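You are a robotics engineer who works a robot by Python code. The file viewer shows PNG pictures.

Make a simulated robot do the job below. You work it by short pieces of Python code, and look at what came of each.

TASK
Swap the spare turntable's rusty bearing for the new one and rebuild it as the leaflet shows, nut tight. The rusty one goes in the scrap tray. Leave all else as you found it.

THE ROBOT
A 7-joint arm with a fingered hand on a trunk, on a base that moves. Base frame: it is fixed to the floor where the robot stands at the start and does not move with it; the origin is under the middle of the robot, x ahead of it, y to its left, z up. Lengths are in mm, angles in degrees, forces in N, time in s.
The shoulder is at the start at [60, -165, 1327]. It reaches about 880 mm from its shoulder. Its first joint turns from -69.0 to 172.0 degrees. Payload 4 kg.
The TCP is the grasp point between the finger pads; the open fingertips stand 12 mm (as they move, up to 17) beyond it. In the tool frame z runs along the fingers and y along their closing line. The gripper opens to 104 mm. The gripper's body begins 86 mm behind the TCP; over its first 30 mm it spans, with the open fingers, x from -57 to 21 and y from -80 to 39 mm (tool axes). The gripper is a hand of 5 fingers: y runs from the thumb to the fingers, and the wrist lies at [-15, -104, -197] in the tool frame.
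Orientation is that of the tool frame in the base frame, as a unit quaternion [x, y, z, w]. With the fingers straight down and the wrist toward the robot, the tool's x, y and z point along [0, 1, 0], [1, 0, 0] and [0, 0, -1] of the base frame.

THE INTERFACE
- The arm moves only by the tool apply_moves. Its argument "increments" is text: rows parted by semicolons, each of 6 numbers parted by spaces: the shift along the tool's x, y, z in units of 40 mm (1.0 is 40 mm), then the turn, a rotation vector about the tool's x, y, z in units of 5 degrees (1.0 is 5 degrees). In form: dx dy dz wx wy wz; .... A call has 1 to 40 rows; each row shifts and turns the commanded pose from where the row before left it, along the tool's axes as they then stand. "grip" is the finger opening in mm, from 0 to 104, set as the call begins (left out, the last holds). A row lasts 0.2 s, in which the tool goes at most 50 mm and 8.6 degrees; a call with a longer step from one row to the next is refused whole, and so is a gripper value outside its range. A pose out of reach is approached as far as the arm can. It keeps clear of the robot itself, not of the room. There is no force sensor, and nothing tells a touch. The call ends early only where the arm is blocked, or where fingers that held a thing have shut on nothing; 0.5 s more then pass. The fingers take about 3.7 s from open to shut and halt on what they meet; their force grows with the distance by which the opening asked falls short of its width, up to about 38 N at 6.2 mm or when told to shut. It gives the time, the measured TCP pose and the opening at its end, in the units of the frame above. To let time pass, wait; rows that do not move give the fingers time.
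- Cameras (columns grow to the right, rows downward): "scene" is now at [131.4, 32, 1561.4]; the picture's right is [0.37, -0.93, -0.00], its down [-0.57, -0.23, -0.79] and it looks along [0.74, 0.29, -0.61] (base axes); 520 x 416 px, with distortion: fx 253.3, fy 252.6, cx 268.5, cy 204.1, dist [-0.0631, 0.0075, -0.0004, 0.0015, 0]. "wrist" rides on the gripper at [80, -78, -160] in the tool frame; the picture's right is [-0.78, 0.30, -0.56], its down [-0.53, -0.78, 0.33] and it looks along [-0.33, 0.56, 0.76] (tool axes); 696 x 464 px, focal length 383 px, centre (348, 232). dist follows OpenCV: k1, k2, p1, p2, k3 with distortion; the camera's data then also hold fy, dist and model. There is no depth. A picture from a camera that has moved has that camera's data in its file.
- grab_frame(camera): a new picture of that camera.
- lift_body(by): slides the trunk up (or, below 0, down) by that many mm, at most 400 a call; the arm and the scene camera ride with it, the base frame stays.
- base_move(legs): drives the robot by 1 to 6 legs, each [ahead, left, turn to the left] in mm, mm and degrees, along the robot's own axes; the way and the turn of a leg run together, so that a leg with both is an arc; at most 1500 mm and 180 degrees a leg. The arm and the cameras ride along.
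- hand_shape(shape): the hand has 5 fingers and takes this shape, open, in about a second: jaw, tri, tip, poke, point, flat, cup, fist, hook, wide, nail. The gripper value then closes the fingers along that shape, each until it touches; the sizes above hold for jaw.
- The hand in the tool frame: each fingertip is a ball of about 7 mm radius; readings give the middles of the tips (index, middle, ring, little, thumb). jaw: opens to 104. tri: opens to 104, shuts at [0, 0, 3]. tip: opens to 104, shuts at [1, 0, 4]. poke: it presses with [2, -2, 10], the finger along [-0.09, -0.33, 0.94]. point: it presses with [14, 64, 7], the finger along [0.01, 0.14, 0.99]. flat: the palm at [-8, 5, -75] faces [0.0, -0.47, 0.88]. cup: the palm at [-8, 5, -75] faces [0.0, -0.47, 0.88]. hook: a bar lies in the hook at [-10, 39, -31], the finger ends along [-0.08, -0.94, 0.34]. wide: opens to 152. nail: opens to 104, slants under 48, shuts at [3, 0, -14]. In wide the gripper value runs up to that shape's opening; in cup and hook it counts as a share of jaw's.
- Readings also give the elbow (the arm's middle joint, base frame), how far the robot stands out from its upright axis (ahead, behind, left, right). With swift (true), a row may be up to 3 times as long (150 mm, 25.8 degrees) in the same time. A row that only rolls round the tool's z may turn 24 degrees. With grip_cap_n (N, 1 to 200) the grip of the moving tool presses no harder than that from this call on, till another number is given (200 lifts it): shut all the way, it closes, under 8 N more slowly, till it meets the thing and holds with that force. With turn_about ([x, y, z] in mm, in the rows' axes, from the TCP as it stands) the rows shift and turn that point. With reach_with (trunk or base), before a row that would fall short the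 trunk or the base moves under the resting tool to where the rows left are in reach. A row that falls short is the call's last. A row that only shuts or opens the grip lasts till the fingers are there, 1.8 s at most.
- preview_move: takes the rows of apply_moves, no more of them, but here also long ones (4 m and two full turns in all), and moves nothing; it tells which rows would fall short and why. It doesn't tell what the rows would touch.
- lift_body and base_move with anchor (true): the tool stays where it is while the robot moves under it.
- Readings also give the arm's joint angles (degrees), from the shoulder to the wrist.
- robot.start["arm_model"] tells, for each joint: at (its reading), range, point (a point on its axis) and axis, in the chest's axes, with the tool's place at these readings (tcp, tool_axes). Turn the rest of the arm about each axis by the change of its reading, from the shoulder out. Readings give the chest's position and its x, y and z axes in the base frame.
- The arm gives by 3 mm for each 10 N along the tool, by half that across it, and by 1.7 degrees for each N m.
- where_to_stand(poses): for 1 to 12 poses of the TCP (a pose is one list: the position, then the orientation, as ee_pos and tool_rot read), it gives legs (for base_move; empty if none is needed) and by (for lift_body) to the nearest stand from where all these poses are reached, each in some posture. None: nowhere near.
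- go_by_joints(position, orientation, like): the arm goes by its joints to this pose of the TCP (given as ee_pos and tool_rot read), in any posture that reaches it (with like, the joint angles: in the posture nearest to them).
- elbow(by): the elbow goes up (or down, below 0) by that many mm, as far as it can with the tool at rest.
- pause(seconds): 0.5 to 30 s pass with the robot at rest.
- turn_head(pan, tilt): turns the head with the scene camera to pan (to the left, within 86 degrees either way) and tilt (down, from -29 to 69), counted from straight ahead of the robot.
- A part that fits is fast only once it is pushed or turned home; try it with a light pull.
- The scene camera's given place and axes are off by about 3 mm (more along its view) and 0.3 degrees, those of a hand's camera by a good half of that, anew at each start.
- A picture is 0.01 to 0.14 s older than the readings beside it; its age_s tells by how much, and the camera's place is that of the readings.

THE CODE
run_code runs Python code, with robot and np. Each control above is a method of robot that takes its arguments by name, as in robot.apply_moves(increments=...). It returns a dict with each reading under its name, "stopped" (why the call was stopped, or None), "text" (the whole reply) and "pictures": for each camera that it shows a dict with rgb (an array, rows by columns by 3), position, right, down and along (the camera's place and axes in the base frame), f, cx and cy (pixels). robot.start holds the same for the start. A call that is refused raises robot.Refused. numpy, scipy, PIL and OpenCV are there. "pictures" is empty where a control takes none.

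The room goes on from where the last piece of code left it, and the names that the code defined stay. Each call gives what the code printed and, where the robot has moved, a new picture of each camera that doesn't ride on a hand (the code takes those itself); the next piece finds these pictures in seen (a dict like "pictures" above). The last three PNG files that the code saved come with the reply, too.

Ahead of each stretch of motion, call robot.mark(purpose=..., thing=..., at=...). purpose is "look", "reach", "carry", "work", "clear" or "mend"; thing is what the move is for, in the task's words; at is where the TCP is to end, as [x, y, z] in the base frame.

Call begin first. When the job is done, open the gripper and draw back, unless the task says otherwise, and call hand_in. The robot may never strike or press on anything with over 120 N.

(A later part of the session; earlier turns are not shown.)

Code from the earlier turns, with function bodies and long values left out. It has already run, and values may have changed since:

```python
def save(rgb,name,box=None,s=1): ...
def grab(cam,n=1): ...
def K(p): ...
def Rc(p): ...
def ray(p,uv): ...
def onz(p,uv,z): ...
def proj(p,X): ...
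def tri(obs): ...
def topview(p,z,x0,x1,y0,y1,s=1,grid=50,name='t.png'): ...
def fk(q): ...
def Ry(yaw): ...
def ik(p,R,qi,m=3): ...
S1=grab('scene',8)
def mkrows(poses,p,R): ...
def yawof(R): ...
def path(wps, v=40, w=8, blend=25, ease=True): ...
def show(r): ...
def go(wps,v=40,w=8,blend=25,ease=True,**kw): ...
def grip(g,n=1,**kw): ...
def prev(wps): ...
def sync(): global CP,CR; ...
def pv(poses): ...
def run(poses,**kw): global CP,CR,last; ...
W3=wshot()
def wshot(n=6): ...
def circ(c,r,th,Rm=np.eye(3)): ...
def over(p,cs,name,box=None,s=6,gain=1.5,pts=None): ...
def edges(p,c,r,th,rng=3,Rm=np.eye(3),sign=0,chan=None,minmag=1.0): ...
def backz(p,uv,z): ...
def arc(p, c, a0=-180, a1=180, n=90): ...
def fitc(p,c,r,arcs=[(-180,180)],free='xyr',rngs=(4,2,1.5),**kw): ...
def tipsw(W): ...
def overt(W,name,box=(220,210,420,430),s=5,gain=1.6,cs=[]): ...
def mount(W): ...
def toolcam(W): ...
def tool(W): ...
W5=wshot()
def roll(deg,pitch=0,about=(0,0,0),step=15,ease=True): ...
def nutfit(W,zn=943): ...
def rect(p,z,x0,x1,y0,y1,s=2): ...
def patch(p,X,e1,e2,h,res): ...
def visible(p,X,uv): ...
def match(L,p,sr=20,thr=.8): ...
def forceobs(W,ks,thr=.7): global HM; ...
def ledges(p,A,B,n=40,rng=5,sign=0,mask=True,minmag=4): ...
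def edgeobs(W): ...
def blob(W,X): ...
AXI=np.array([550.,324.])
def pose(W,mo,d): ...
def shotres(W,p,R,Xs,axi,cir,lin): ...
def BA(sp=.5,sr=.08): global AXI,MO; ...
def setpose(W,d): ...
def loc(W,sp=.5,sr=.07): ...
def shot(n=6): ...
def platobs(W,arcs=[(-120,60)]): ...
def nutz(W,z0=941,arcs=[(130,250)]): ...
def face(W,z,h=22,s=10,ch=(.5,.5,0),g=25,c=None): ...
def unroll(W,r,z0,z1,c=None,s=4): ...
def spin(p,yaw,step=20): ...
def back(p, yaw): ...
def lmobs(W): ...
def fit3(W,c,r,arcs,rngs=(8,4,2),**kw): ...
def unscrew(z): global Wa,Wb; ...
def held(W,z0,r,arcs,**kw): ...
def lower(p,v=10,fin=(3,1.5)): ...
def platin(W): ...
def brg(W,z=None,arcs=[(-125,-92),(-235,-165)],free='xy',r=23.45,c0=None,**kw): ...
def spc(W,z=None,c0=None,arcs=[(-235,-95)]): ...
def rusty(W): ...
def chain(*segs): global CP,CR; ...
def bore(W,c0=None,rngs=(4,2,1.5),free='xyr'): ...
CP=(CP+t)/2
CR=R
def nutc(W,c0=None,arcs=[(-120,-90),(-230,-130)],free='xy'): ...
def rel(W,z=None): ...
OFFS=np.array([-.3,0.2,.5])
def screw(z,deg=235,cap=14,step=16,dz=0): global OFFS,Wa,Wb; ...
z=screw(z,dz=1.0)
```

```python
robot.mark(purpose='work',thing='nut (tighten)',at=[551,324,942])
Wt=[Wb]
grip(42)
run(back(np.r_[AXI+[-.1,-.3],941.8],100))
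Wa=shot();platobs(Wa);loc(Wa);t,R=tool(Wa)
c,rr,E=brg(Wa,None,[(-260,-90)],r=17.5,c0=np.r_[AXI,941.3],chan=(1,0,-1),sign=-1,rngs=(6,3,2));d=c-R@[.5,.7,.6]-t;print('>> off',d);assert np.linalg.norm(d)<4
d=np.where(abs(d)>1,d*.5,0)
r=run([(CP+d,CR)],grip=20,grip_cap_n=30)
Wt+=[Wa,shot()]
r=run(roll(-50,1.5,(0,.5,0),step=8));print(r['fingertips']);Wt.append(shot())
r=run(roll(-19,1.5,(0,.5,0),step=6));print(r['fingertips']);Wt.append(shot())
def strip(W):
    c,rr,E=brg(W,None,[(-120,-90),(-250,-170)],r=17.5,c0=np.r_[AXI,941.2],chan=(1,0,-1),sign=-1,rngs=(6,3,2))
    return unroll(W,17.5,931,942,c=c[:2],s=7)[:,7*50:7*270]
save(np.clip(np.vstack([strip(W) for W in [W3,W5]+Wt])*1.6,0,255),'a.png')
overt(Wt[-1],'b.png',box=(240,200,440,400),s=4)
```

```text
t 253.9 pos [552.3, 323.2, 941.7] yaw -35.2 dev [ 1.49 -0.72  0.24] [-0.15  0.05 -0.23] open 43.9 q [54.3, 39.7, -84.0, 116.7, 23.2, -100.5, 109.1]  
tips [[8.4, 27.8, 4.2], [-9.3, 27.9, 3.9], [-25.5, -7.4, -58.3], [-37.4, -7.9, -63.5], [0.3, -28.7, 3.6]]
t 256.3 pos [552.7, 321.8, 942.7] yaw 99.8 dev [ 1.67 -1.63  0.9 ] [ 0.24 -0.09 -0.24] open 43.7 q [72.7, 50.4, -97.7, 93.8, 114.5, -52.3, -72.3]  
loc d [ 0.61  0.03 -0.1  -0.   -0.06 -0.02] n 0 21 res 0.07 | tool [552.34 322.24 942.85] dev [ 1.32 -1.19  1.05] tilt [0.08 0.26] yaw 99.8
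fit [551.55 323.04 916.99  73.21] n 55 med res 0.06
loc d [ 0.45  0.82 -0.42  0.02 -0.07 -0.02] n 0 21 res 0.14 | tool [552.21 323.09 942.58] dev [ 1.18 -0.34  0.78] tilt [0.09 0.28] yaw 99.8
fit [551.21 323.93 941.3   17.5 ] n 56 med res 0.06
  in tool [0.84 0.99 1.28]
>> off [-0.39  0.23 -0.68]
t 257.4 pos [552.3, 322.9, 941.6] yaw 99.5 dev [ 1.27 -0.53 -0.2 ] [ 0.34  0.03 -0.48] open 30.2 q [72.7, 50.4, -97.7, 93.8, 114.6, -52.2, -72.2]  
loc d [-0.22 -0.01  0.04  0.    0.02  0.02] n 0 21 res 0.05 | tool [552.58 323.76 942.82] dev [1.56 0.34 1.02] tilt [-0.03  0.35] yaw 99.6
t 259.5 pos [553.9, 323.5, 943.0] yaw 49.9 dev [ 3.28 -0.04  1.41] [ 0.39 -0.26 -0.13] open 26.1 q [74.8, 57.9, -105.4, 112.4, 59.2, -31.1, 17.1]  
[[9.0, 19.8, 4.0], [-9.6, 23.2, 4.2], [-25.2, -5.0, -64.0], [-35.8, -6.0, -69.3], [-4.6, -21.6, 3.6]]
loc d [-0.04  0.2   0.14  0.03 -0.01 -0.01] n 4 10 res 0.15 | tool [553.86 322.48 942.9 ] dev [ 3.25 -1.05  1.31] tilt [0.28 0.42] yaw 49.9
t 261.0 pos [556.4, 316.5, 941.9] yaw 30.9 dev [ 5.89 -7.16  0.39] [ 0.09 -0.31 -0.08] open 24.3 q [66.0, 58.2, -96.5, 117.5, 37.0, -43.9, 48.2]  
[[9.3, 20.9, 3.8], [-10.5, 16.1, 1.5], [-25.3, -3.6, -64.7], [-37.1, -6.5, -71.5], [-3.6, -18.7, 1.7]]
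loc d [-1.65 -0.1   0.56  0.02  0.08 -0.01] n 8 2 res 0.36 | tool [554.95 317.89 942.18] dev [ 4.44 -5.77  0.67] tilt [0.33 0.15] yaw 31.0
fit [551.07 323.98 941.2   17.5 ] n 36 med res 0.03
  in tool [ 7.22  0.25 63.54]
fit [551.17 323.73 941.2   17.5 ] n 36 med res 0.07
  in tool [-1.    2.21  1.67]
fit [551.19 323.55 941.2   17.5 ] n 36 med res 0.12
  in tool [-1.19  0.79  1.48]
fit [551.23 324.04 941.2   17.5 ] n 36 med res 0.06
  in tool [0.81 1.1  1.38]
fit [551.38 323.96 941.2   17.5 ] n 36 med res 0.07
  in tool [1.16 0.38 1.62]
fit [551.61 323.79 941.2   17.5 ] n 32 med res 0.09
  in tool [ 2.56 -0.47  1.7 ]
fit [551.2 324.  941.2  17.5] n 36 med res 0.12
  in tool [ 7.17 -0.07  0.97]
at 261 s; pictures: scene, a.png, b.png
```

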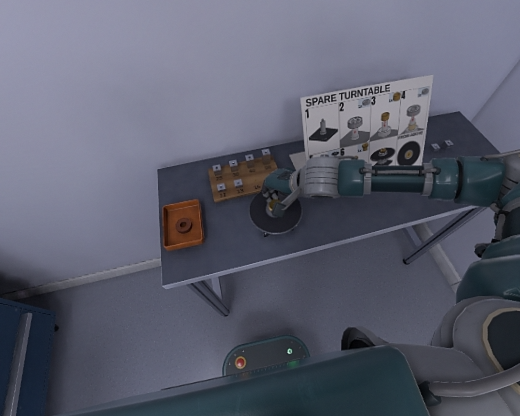

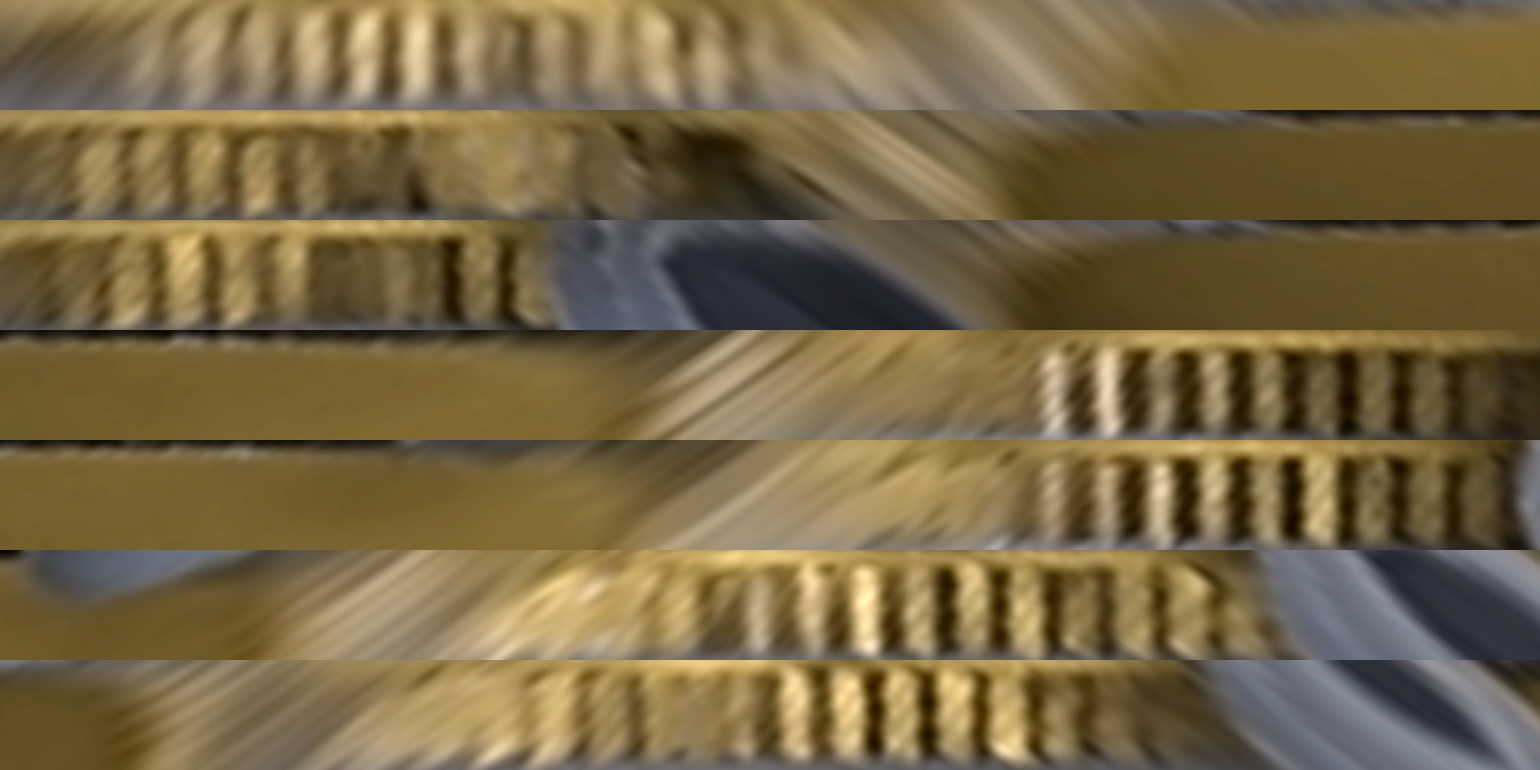

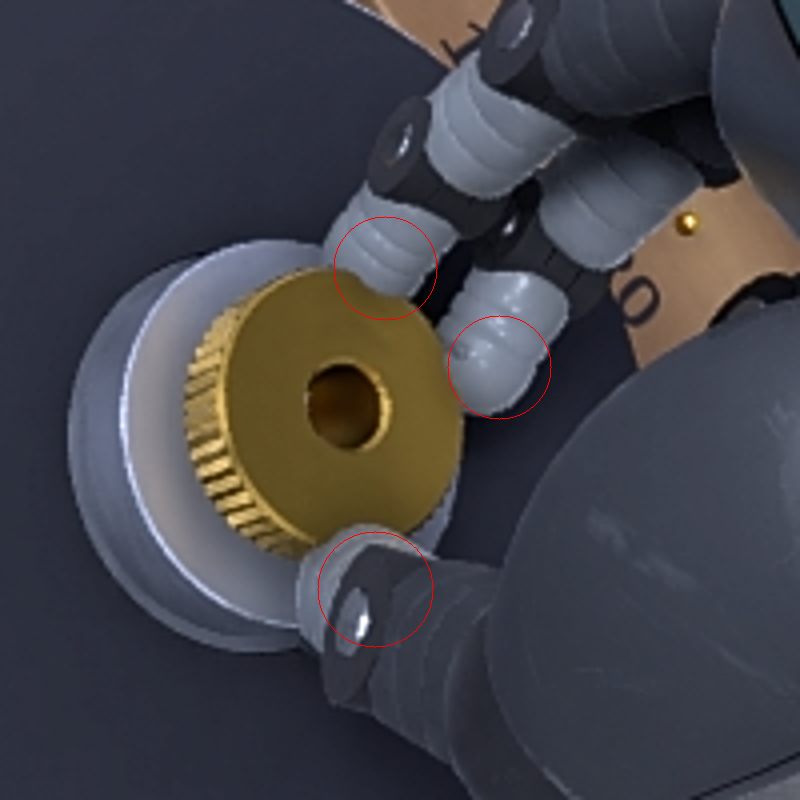

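```python
robot.mark(purpose='work',thing='nut (check that it is tight)',at=[551,324,942])
Wu=[Wt[-1]]
grip(44)
Wa=shot();t,R=tool(Wa);Wu.append(Wa);nutz(Wa,941);fit3(Wa,np.r_[AXI,916.3],73,[(-125,55)],sign=1,rngs=(4,3,2))
c,rr,E=brg(Wa,None,[(-260,-90)],r=17.5,c0=np.r_[AXI,941.2],chan=(1,0,-1),sign=-1,rngs=(6,3,2));d=c-R@[-1,.7,.4]-t;print('>> off',d)
save(np.clip(np.vstack([strip(W) for W in Wu])*1.6,0,255),'a.png')
overt(Wa,'b.png',box=(240,200,440,400),s=4)
```

```text
t 262.5 pos [552.6, 323.3, 942.2] yaw 30.7 dev [ 2.09 -0.36  0.69] [ 0.21  0.14 -0.33] open 44.9 q [65.7, 57.8, -96.3, 117.7, 36.9, -44.4, 48.9]  
tips [[9.1, 30.5, 3.9], [-8.4, 28.7, 4.0], [-25.7, -7.3, -58.1], [-37.1, -8.1, -63.0], [-0.7, -30.3, 2.7]]
loc d [-0.75  0.05  1.16  0.06 -0.05 -0.04] n 8 3 res 0.34 | tool [552.05 323.83 941.91] dev [1.54 0.17 0.4 ] tilt [-0.07  0.18] yaw 30.8
fit [551.13 323.73 941.63  17.5 ] n 40 med res 0.10
fit3 [551.39 323.63 916.05   0.66  -0.25] 56 res 0.04
fit [551.49 323.84 941.2   17.5 ] n 56 med res 0.06
  in tool [ 0.29 -0.48  0.71]
>> off [-1.68  0.5  -0.31]
fit [551.2 324.  941.2  17.5] n 36 med res 0.12
  in tool [ 7.17 -0.07  0.97]
fit [551.47 323.85 941.2   17.5 ] n 36 med res 0.06
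  in tool [ 0.31 -0.49  0.71]
at 262 s; pictures: scene, a.png, b.png
```

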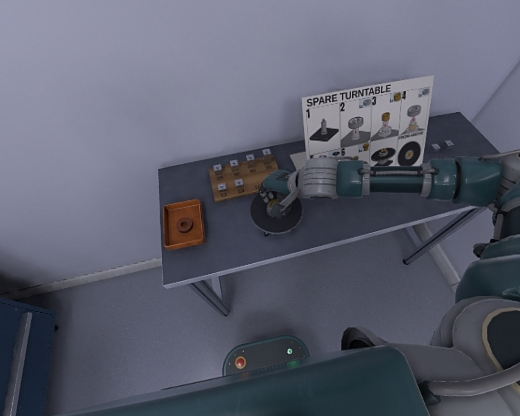

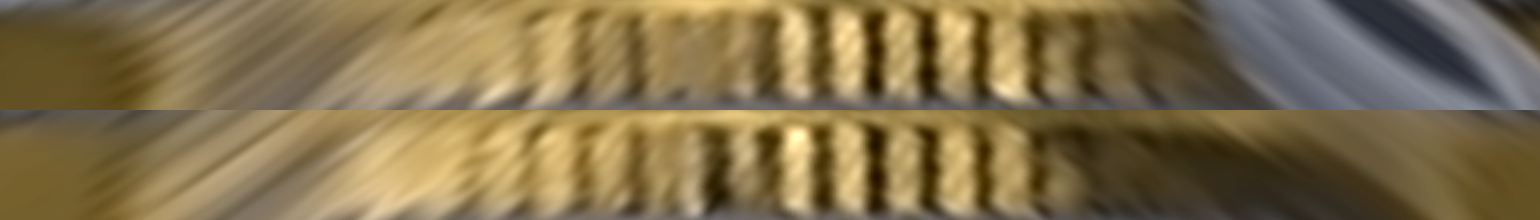

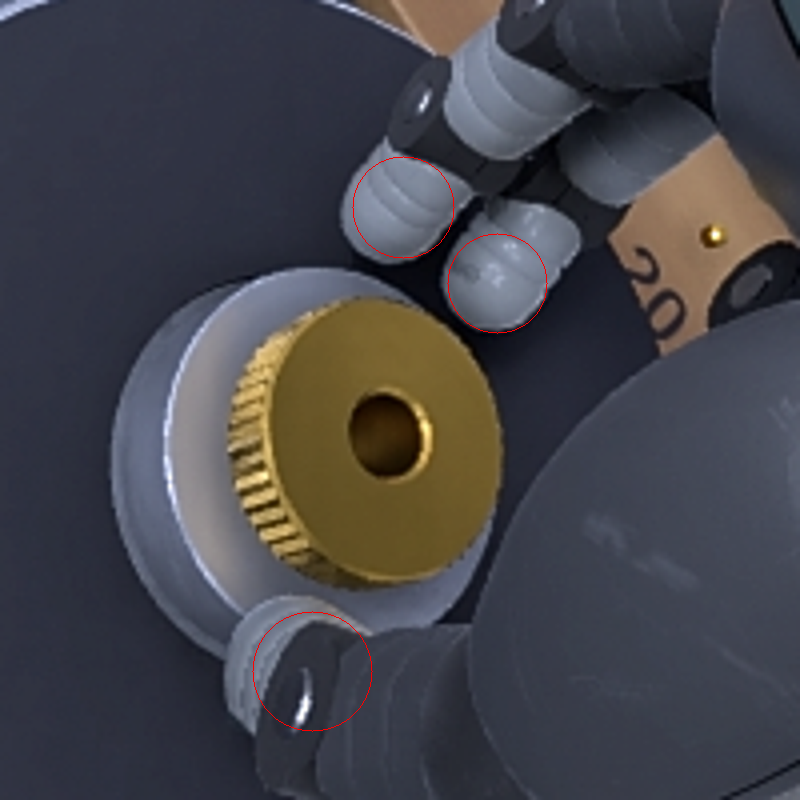

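```python
r=run([(CP+[-1.0,.4,-.3],CR)],grip=20,grip_cap_n=26);Wu.append(shot())
for a in (4,4,4):
    r=run(roll(-a,0,(-.5,.5,0),step=4,ease=False));print(r['fingertips']);Wu.append(shot())
st=[strip(W) for W in Wu]
def phase(s,a=780,b=994):
    v=s[25:85,a:b,0].astype(float).mean(0);v-=v.mean();x=np.arange(a,b);return -np.angle((v*np.exp(-2j*np.pi*x/53.6)).sum())/2/np.pi*7.66
print([round(phase(s),1) for s in st],[round(yawof(tool(W)[1]),1) for W in Wu])
save(np.clip(np.vstack(st)*1.6,0,255),'a.png')
```

```text
t 263.2 pos [550.6, 322.9, 942.5] yaw 30.7 dev [ 1.09 -1.16  1.29] [ 0.16  0.04 -0.33] open 32.6 q [65.5, 57.9, -96.2, 118.0, 36.4, -44.6, 49.1]  
loc d [ 0.17  0.6   0.07  0.06 -0.02  0.04] n 8 3 res 0.30 | tool [550.73 323.48 941.45] dev [ 1.22 -0.58  0.24] tilt [0.14 0.27] yaw 30.8
t 263.9 pos [550.3, 323.4, 942.7] yaw 26.7 dev [ 0.78 -0.71  1.49] [ 0.14 -0.22 -0.34] open 28.5 q [63.9, 57.4, -94.7, 118.9, 32.9, -48.0, 54.8]  
[[7.8, 21.6, 4.5], [-9.5, 24.1, 4.3], [-24.8, -7.2, -63.3], [-36.1, -6.7, -68.2], [-1.9, -22.6, 2.6]]
loc d [-0.4   0.21 -0.63  0.    0.07  0.04] n 8 2 res 0.30 | tool [550.49 324.2  942.09] dev [0.96 0.09 0.87] tilt [0.21 0.2 ] yaw 26.6
t 264.8 pos [551.8, 324.8, 942.9] yaw 22.7 dev [2.26 0.64 1.69] [ 0.13 -0.22 -0.25] open 28.1 q [62.7, 56.7, -93.6, 119.5, 30.6, -51.4, 59.3]  
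[[7.8, 21.6, 4.5], [-9.5, 24.1, 4.3], [-24.9, -4.5, -64.9], [-37.1, -5.4, -69.7], [-3.7, -23.3, 3.2]]
loc d [ 0.19  0.39  0.72  0.07 -0.08  0.01] n 8 2 res 0.33 | tool [550.42 324.68 941.94] dev [0.88 0.53 0.73] tilt [0.19 0.1 ] yaw 22.7
t 265.4 pos [550.5, 323.6, 943.3] yaw 18.8 dev [ 0.94 -0.6   2.09] [-0.01 -0.41 -0.2 ] open 28.0 q [63.0, 56.2, -94.4, 120.3, 28.0, -54.3, 64.7]  
[[7.2, 22.0, 3.1], [-9.5, 24.1, 4.3], [-24.9, -4.5, -64.9], [-37.1, -5.4, -69.7], [-2.7, -22.4, 3.4]]
loc d [-0.35  0.16 -0.07  0.01  0.02  0.02] n 8 1 res 0.33 | tool [550.41 324.27 942.4 ] dev [0.85 0.07 1.19] tilt [0.35 0.01] yaw 18.8
fit [551.2 324.  941.2  17.5] n 36 med res 0.12
  in tool [ 7.17 -0.07  0.97]
fit [551.47 323.85 941.2   17.5 ] n 36 med res 0.06
  in tool [ 0.31 -0.49  0.71]
fit [550.93 323.69 941.2   17.5 ] n 36 med res 0.06
  in tool [0.08 0.28 0.26]
fit [551.49 323.84 941.2   17.5 ] n 36 med res 0.07
  in tool [-0.77  0.74  0.89]
fit [551.34 323.86 941.2   17.5 ] n 36 med res 0.06
  in tool [-1.12  0.53  0.74]
fit [551.3  323.94 941.2   17.5 ] n 36 med res 0.11
  in tool [-0.6   0.72  1.2 ]
[np.float64(-1.4), np.float64(-1.1), np.float64(-1.3), np.float64(-1.3), np.float64(-1.3), np.float64(-1.3)] [np.float64(31.0), np.float64(30.8), np.float64(30.8), np.float64(26.6), np.float64(22.7), np.float64(18.8)]
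at 265 s; pictures: scene, a.png
```

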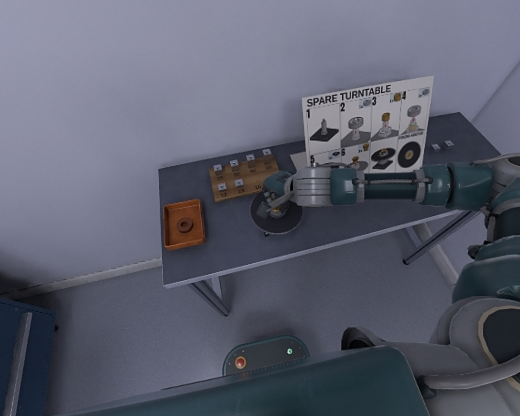

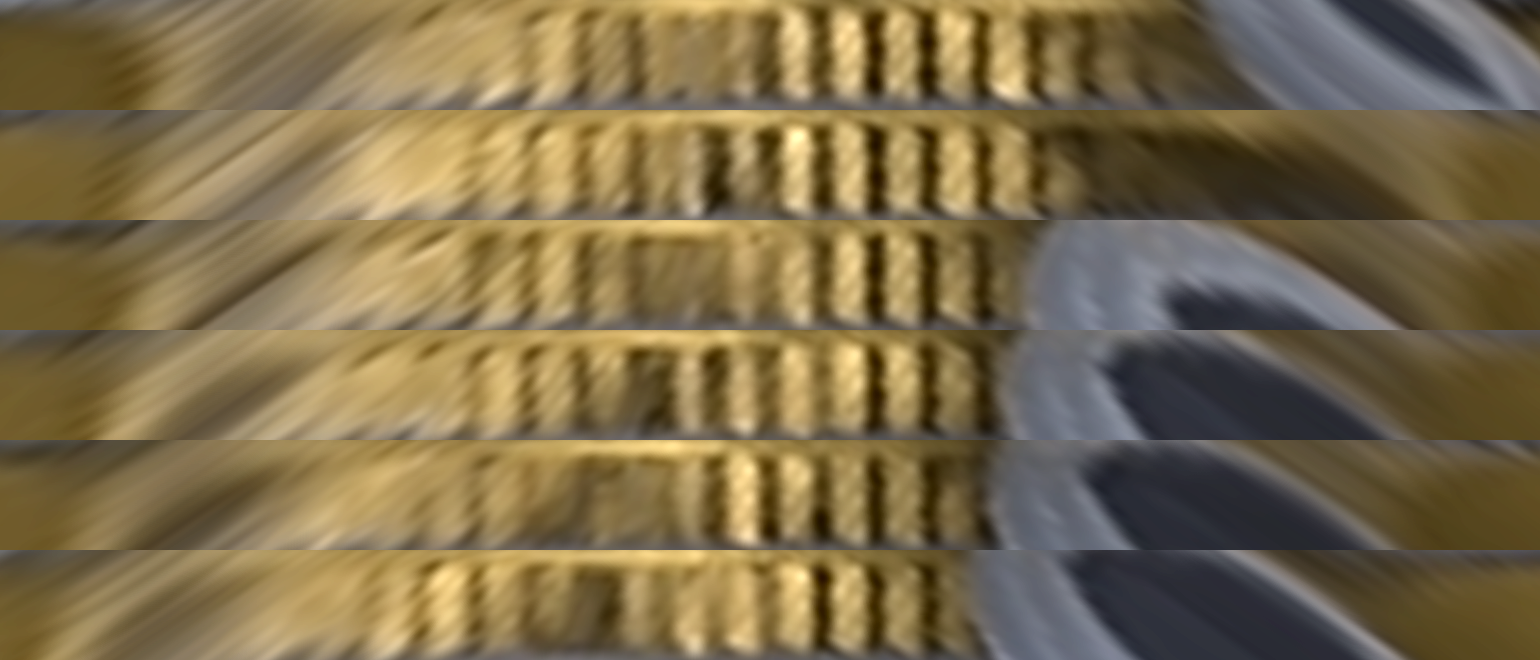

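```python
robot.mark(purpose='clear',thing='spare turntable',at=[480,240,1060])
r=grip(52)
ps=chain(lambda:[(CP+[0,0,8],CR)],lambda:path([(np.r_[CP[:2],1000],20),((480,240,1060),25)],v=32,blend=20))
r=run(ps,grip=80)
WF=shot();nutz(WF,941,[(100,260)]);fit3(WF,np.r_[AXI,916.3],73,[(-150,60)],sign=1,rngs=(4,3,2))
save(WF['rgb'],'w.png',s=2)
SF=grab('scene',8)
save(np.vstack([S1['rgb'][110:290,150:490],SF['rgb'][110:290,150:490]]),'a.png',s=4)
```

```text
t 266.9 pos [550.8, 323.6, 942.8] yaw 18.6 dev [ 1.24 -0.6   1.59] [-0.16 -0.03 -0.45] open 52.6 q [63.1, 55.9, -94.4, 120.2, 28.4, -54.8, 64.6]  
tips [[8.0, 33.1, 4.3], [-8.7, 32.8, 3.7], [-24.8, -6.8, -57.0], [-37.2, -6.0, -63.2], [-0.9, -34.0, 2.9]]
t 269.0 pos [482.4, 241.0, 1059.6] yaw 24.3 dev [ 2.4  1.  -0.4] [ 0.25 -0.03 -0.66] open 80.0 q [73.5, 83.0, -88.5, 138.2, 53.7, -51.4, 41.4]  
loc d [ 0.22  0.04 -0.91  0.    0.08  0.04] n 14 15 res 0.24 | tool [ 482.11  241.23 1060.35] dev [2.11 1.23 0.35] tilt [-0.02  0.23] yaw 24.4
fit [551.13 323.73 942.03  17.5 ] n 53 med res 0.10
fit3 [551.29 323.88 916.35   0.29  -0.06] 70 res 0.07
at 269 s; pictures: scene, w.png, a.png
```

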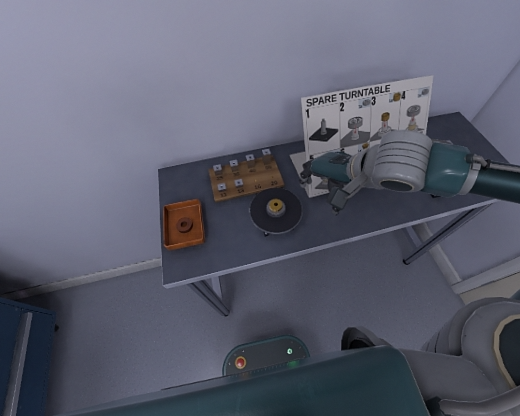

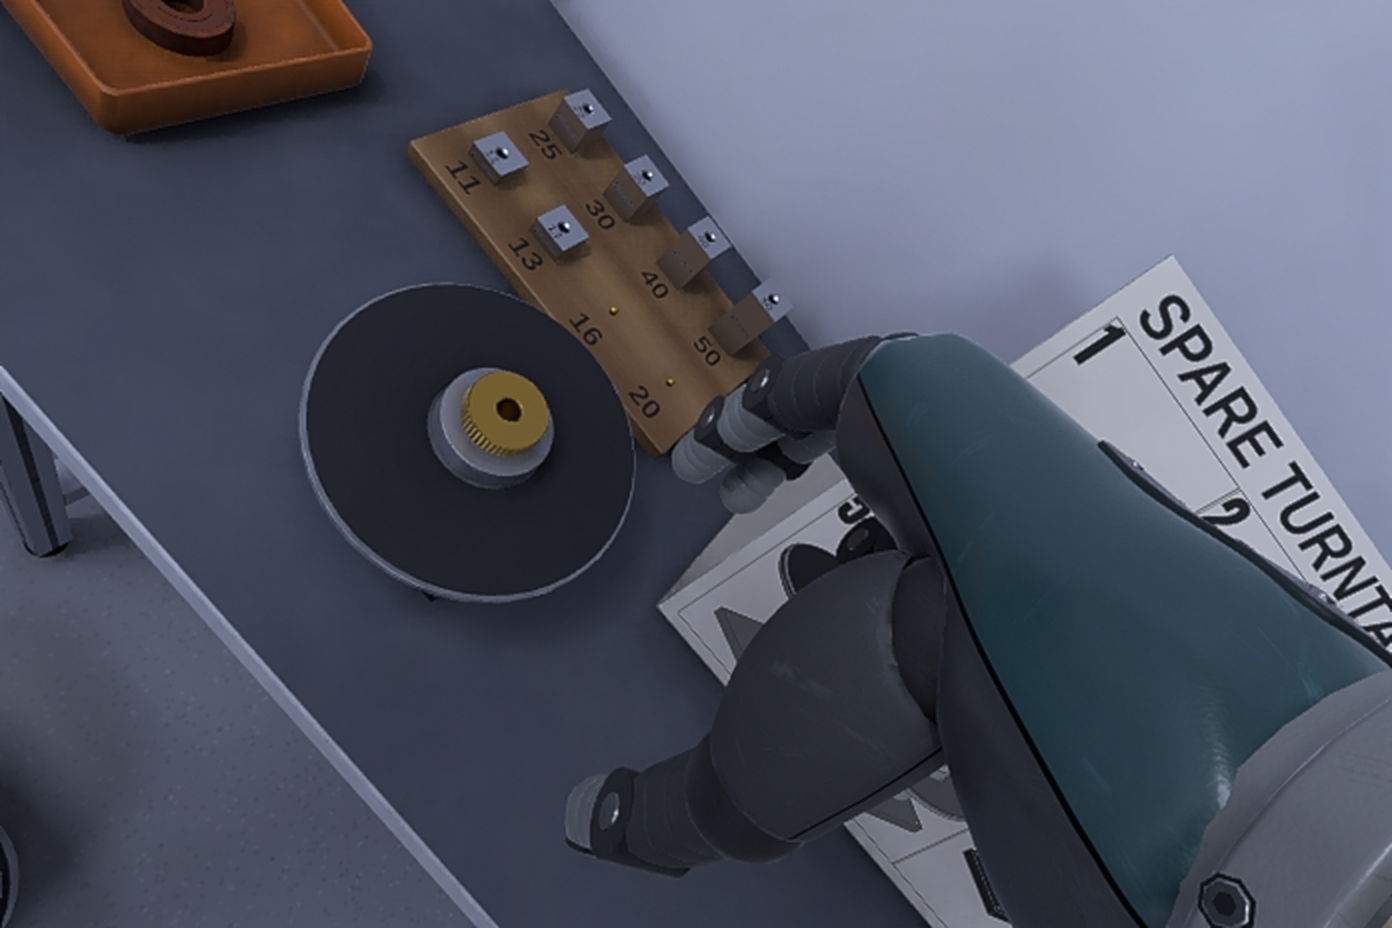

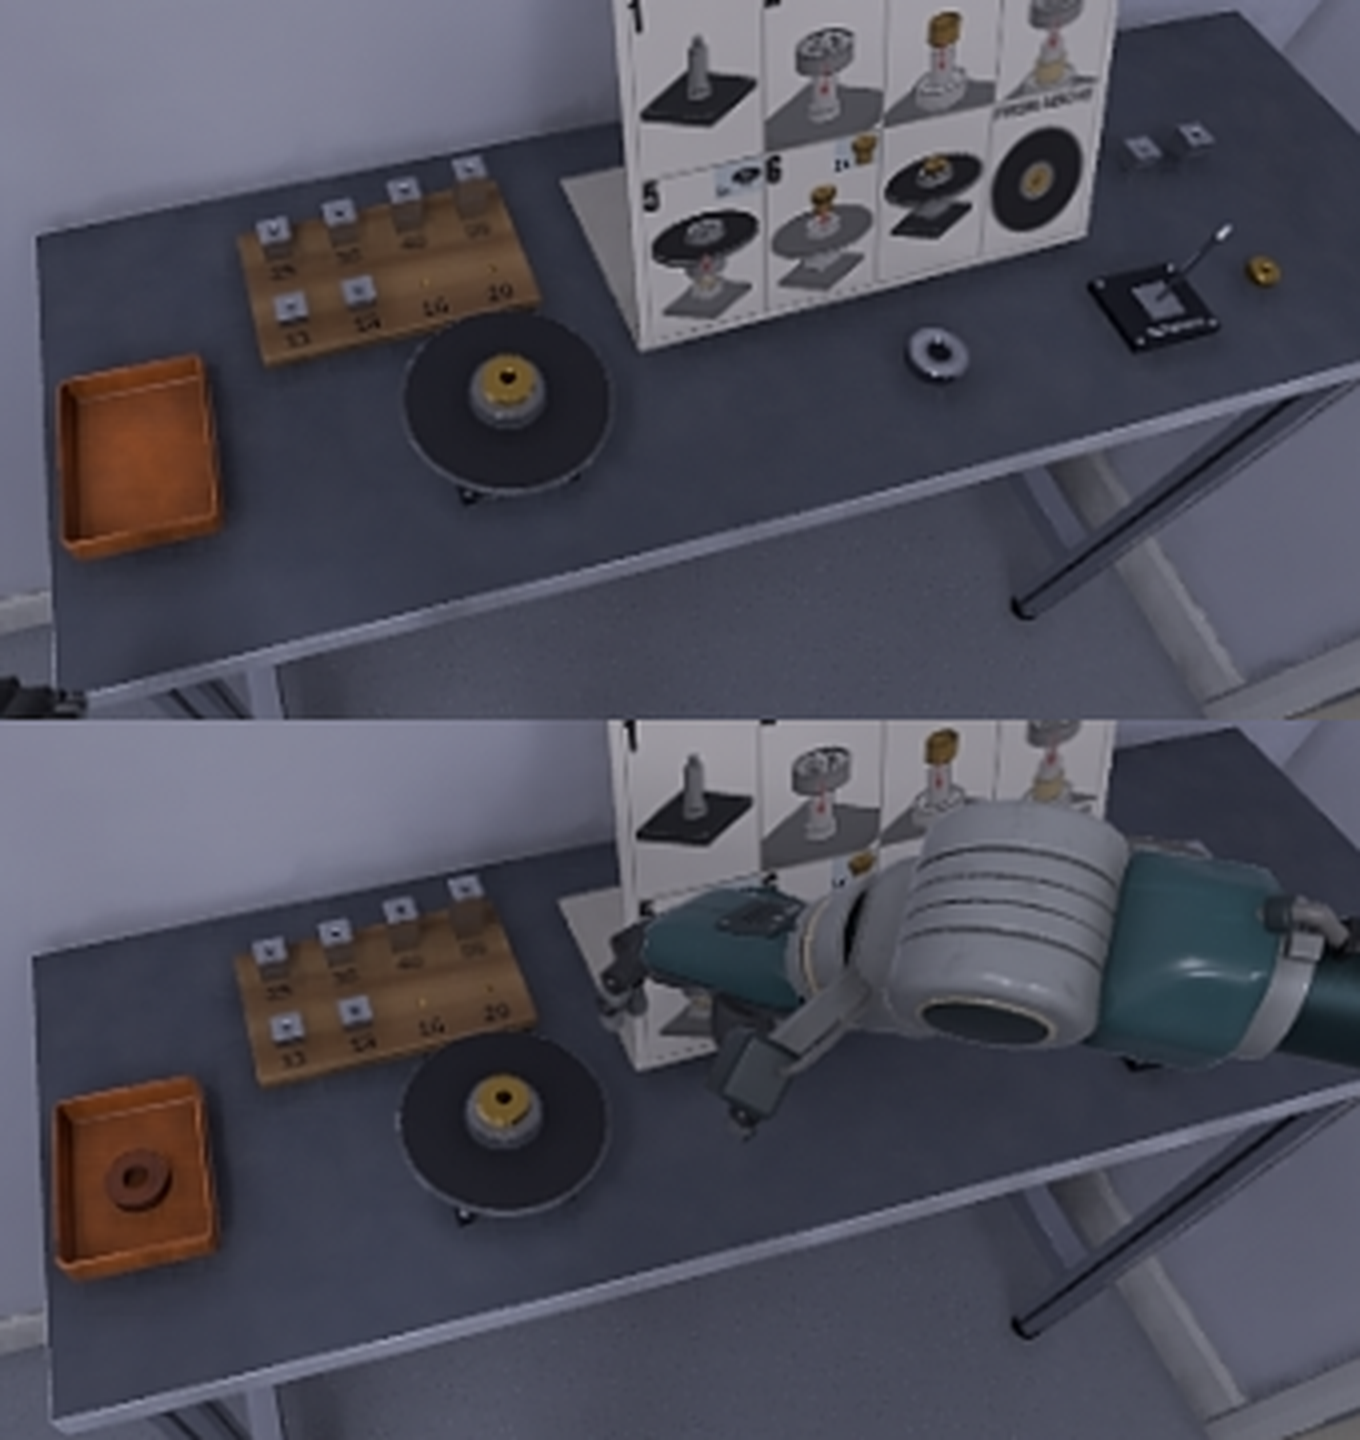

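Request:
hand_in()

```text
Handed in.
```

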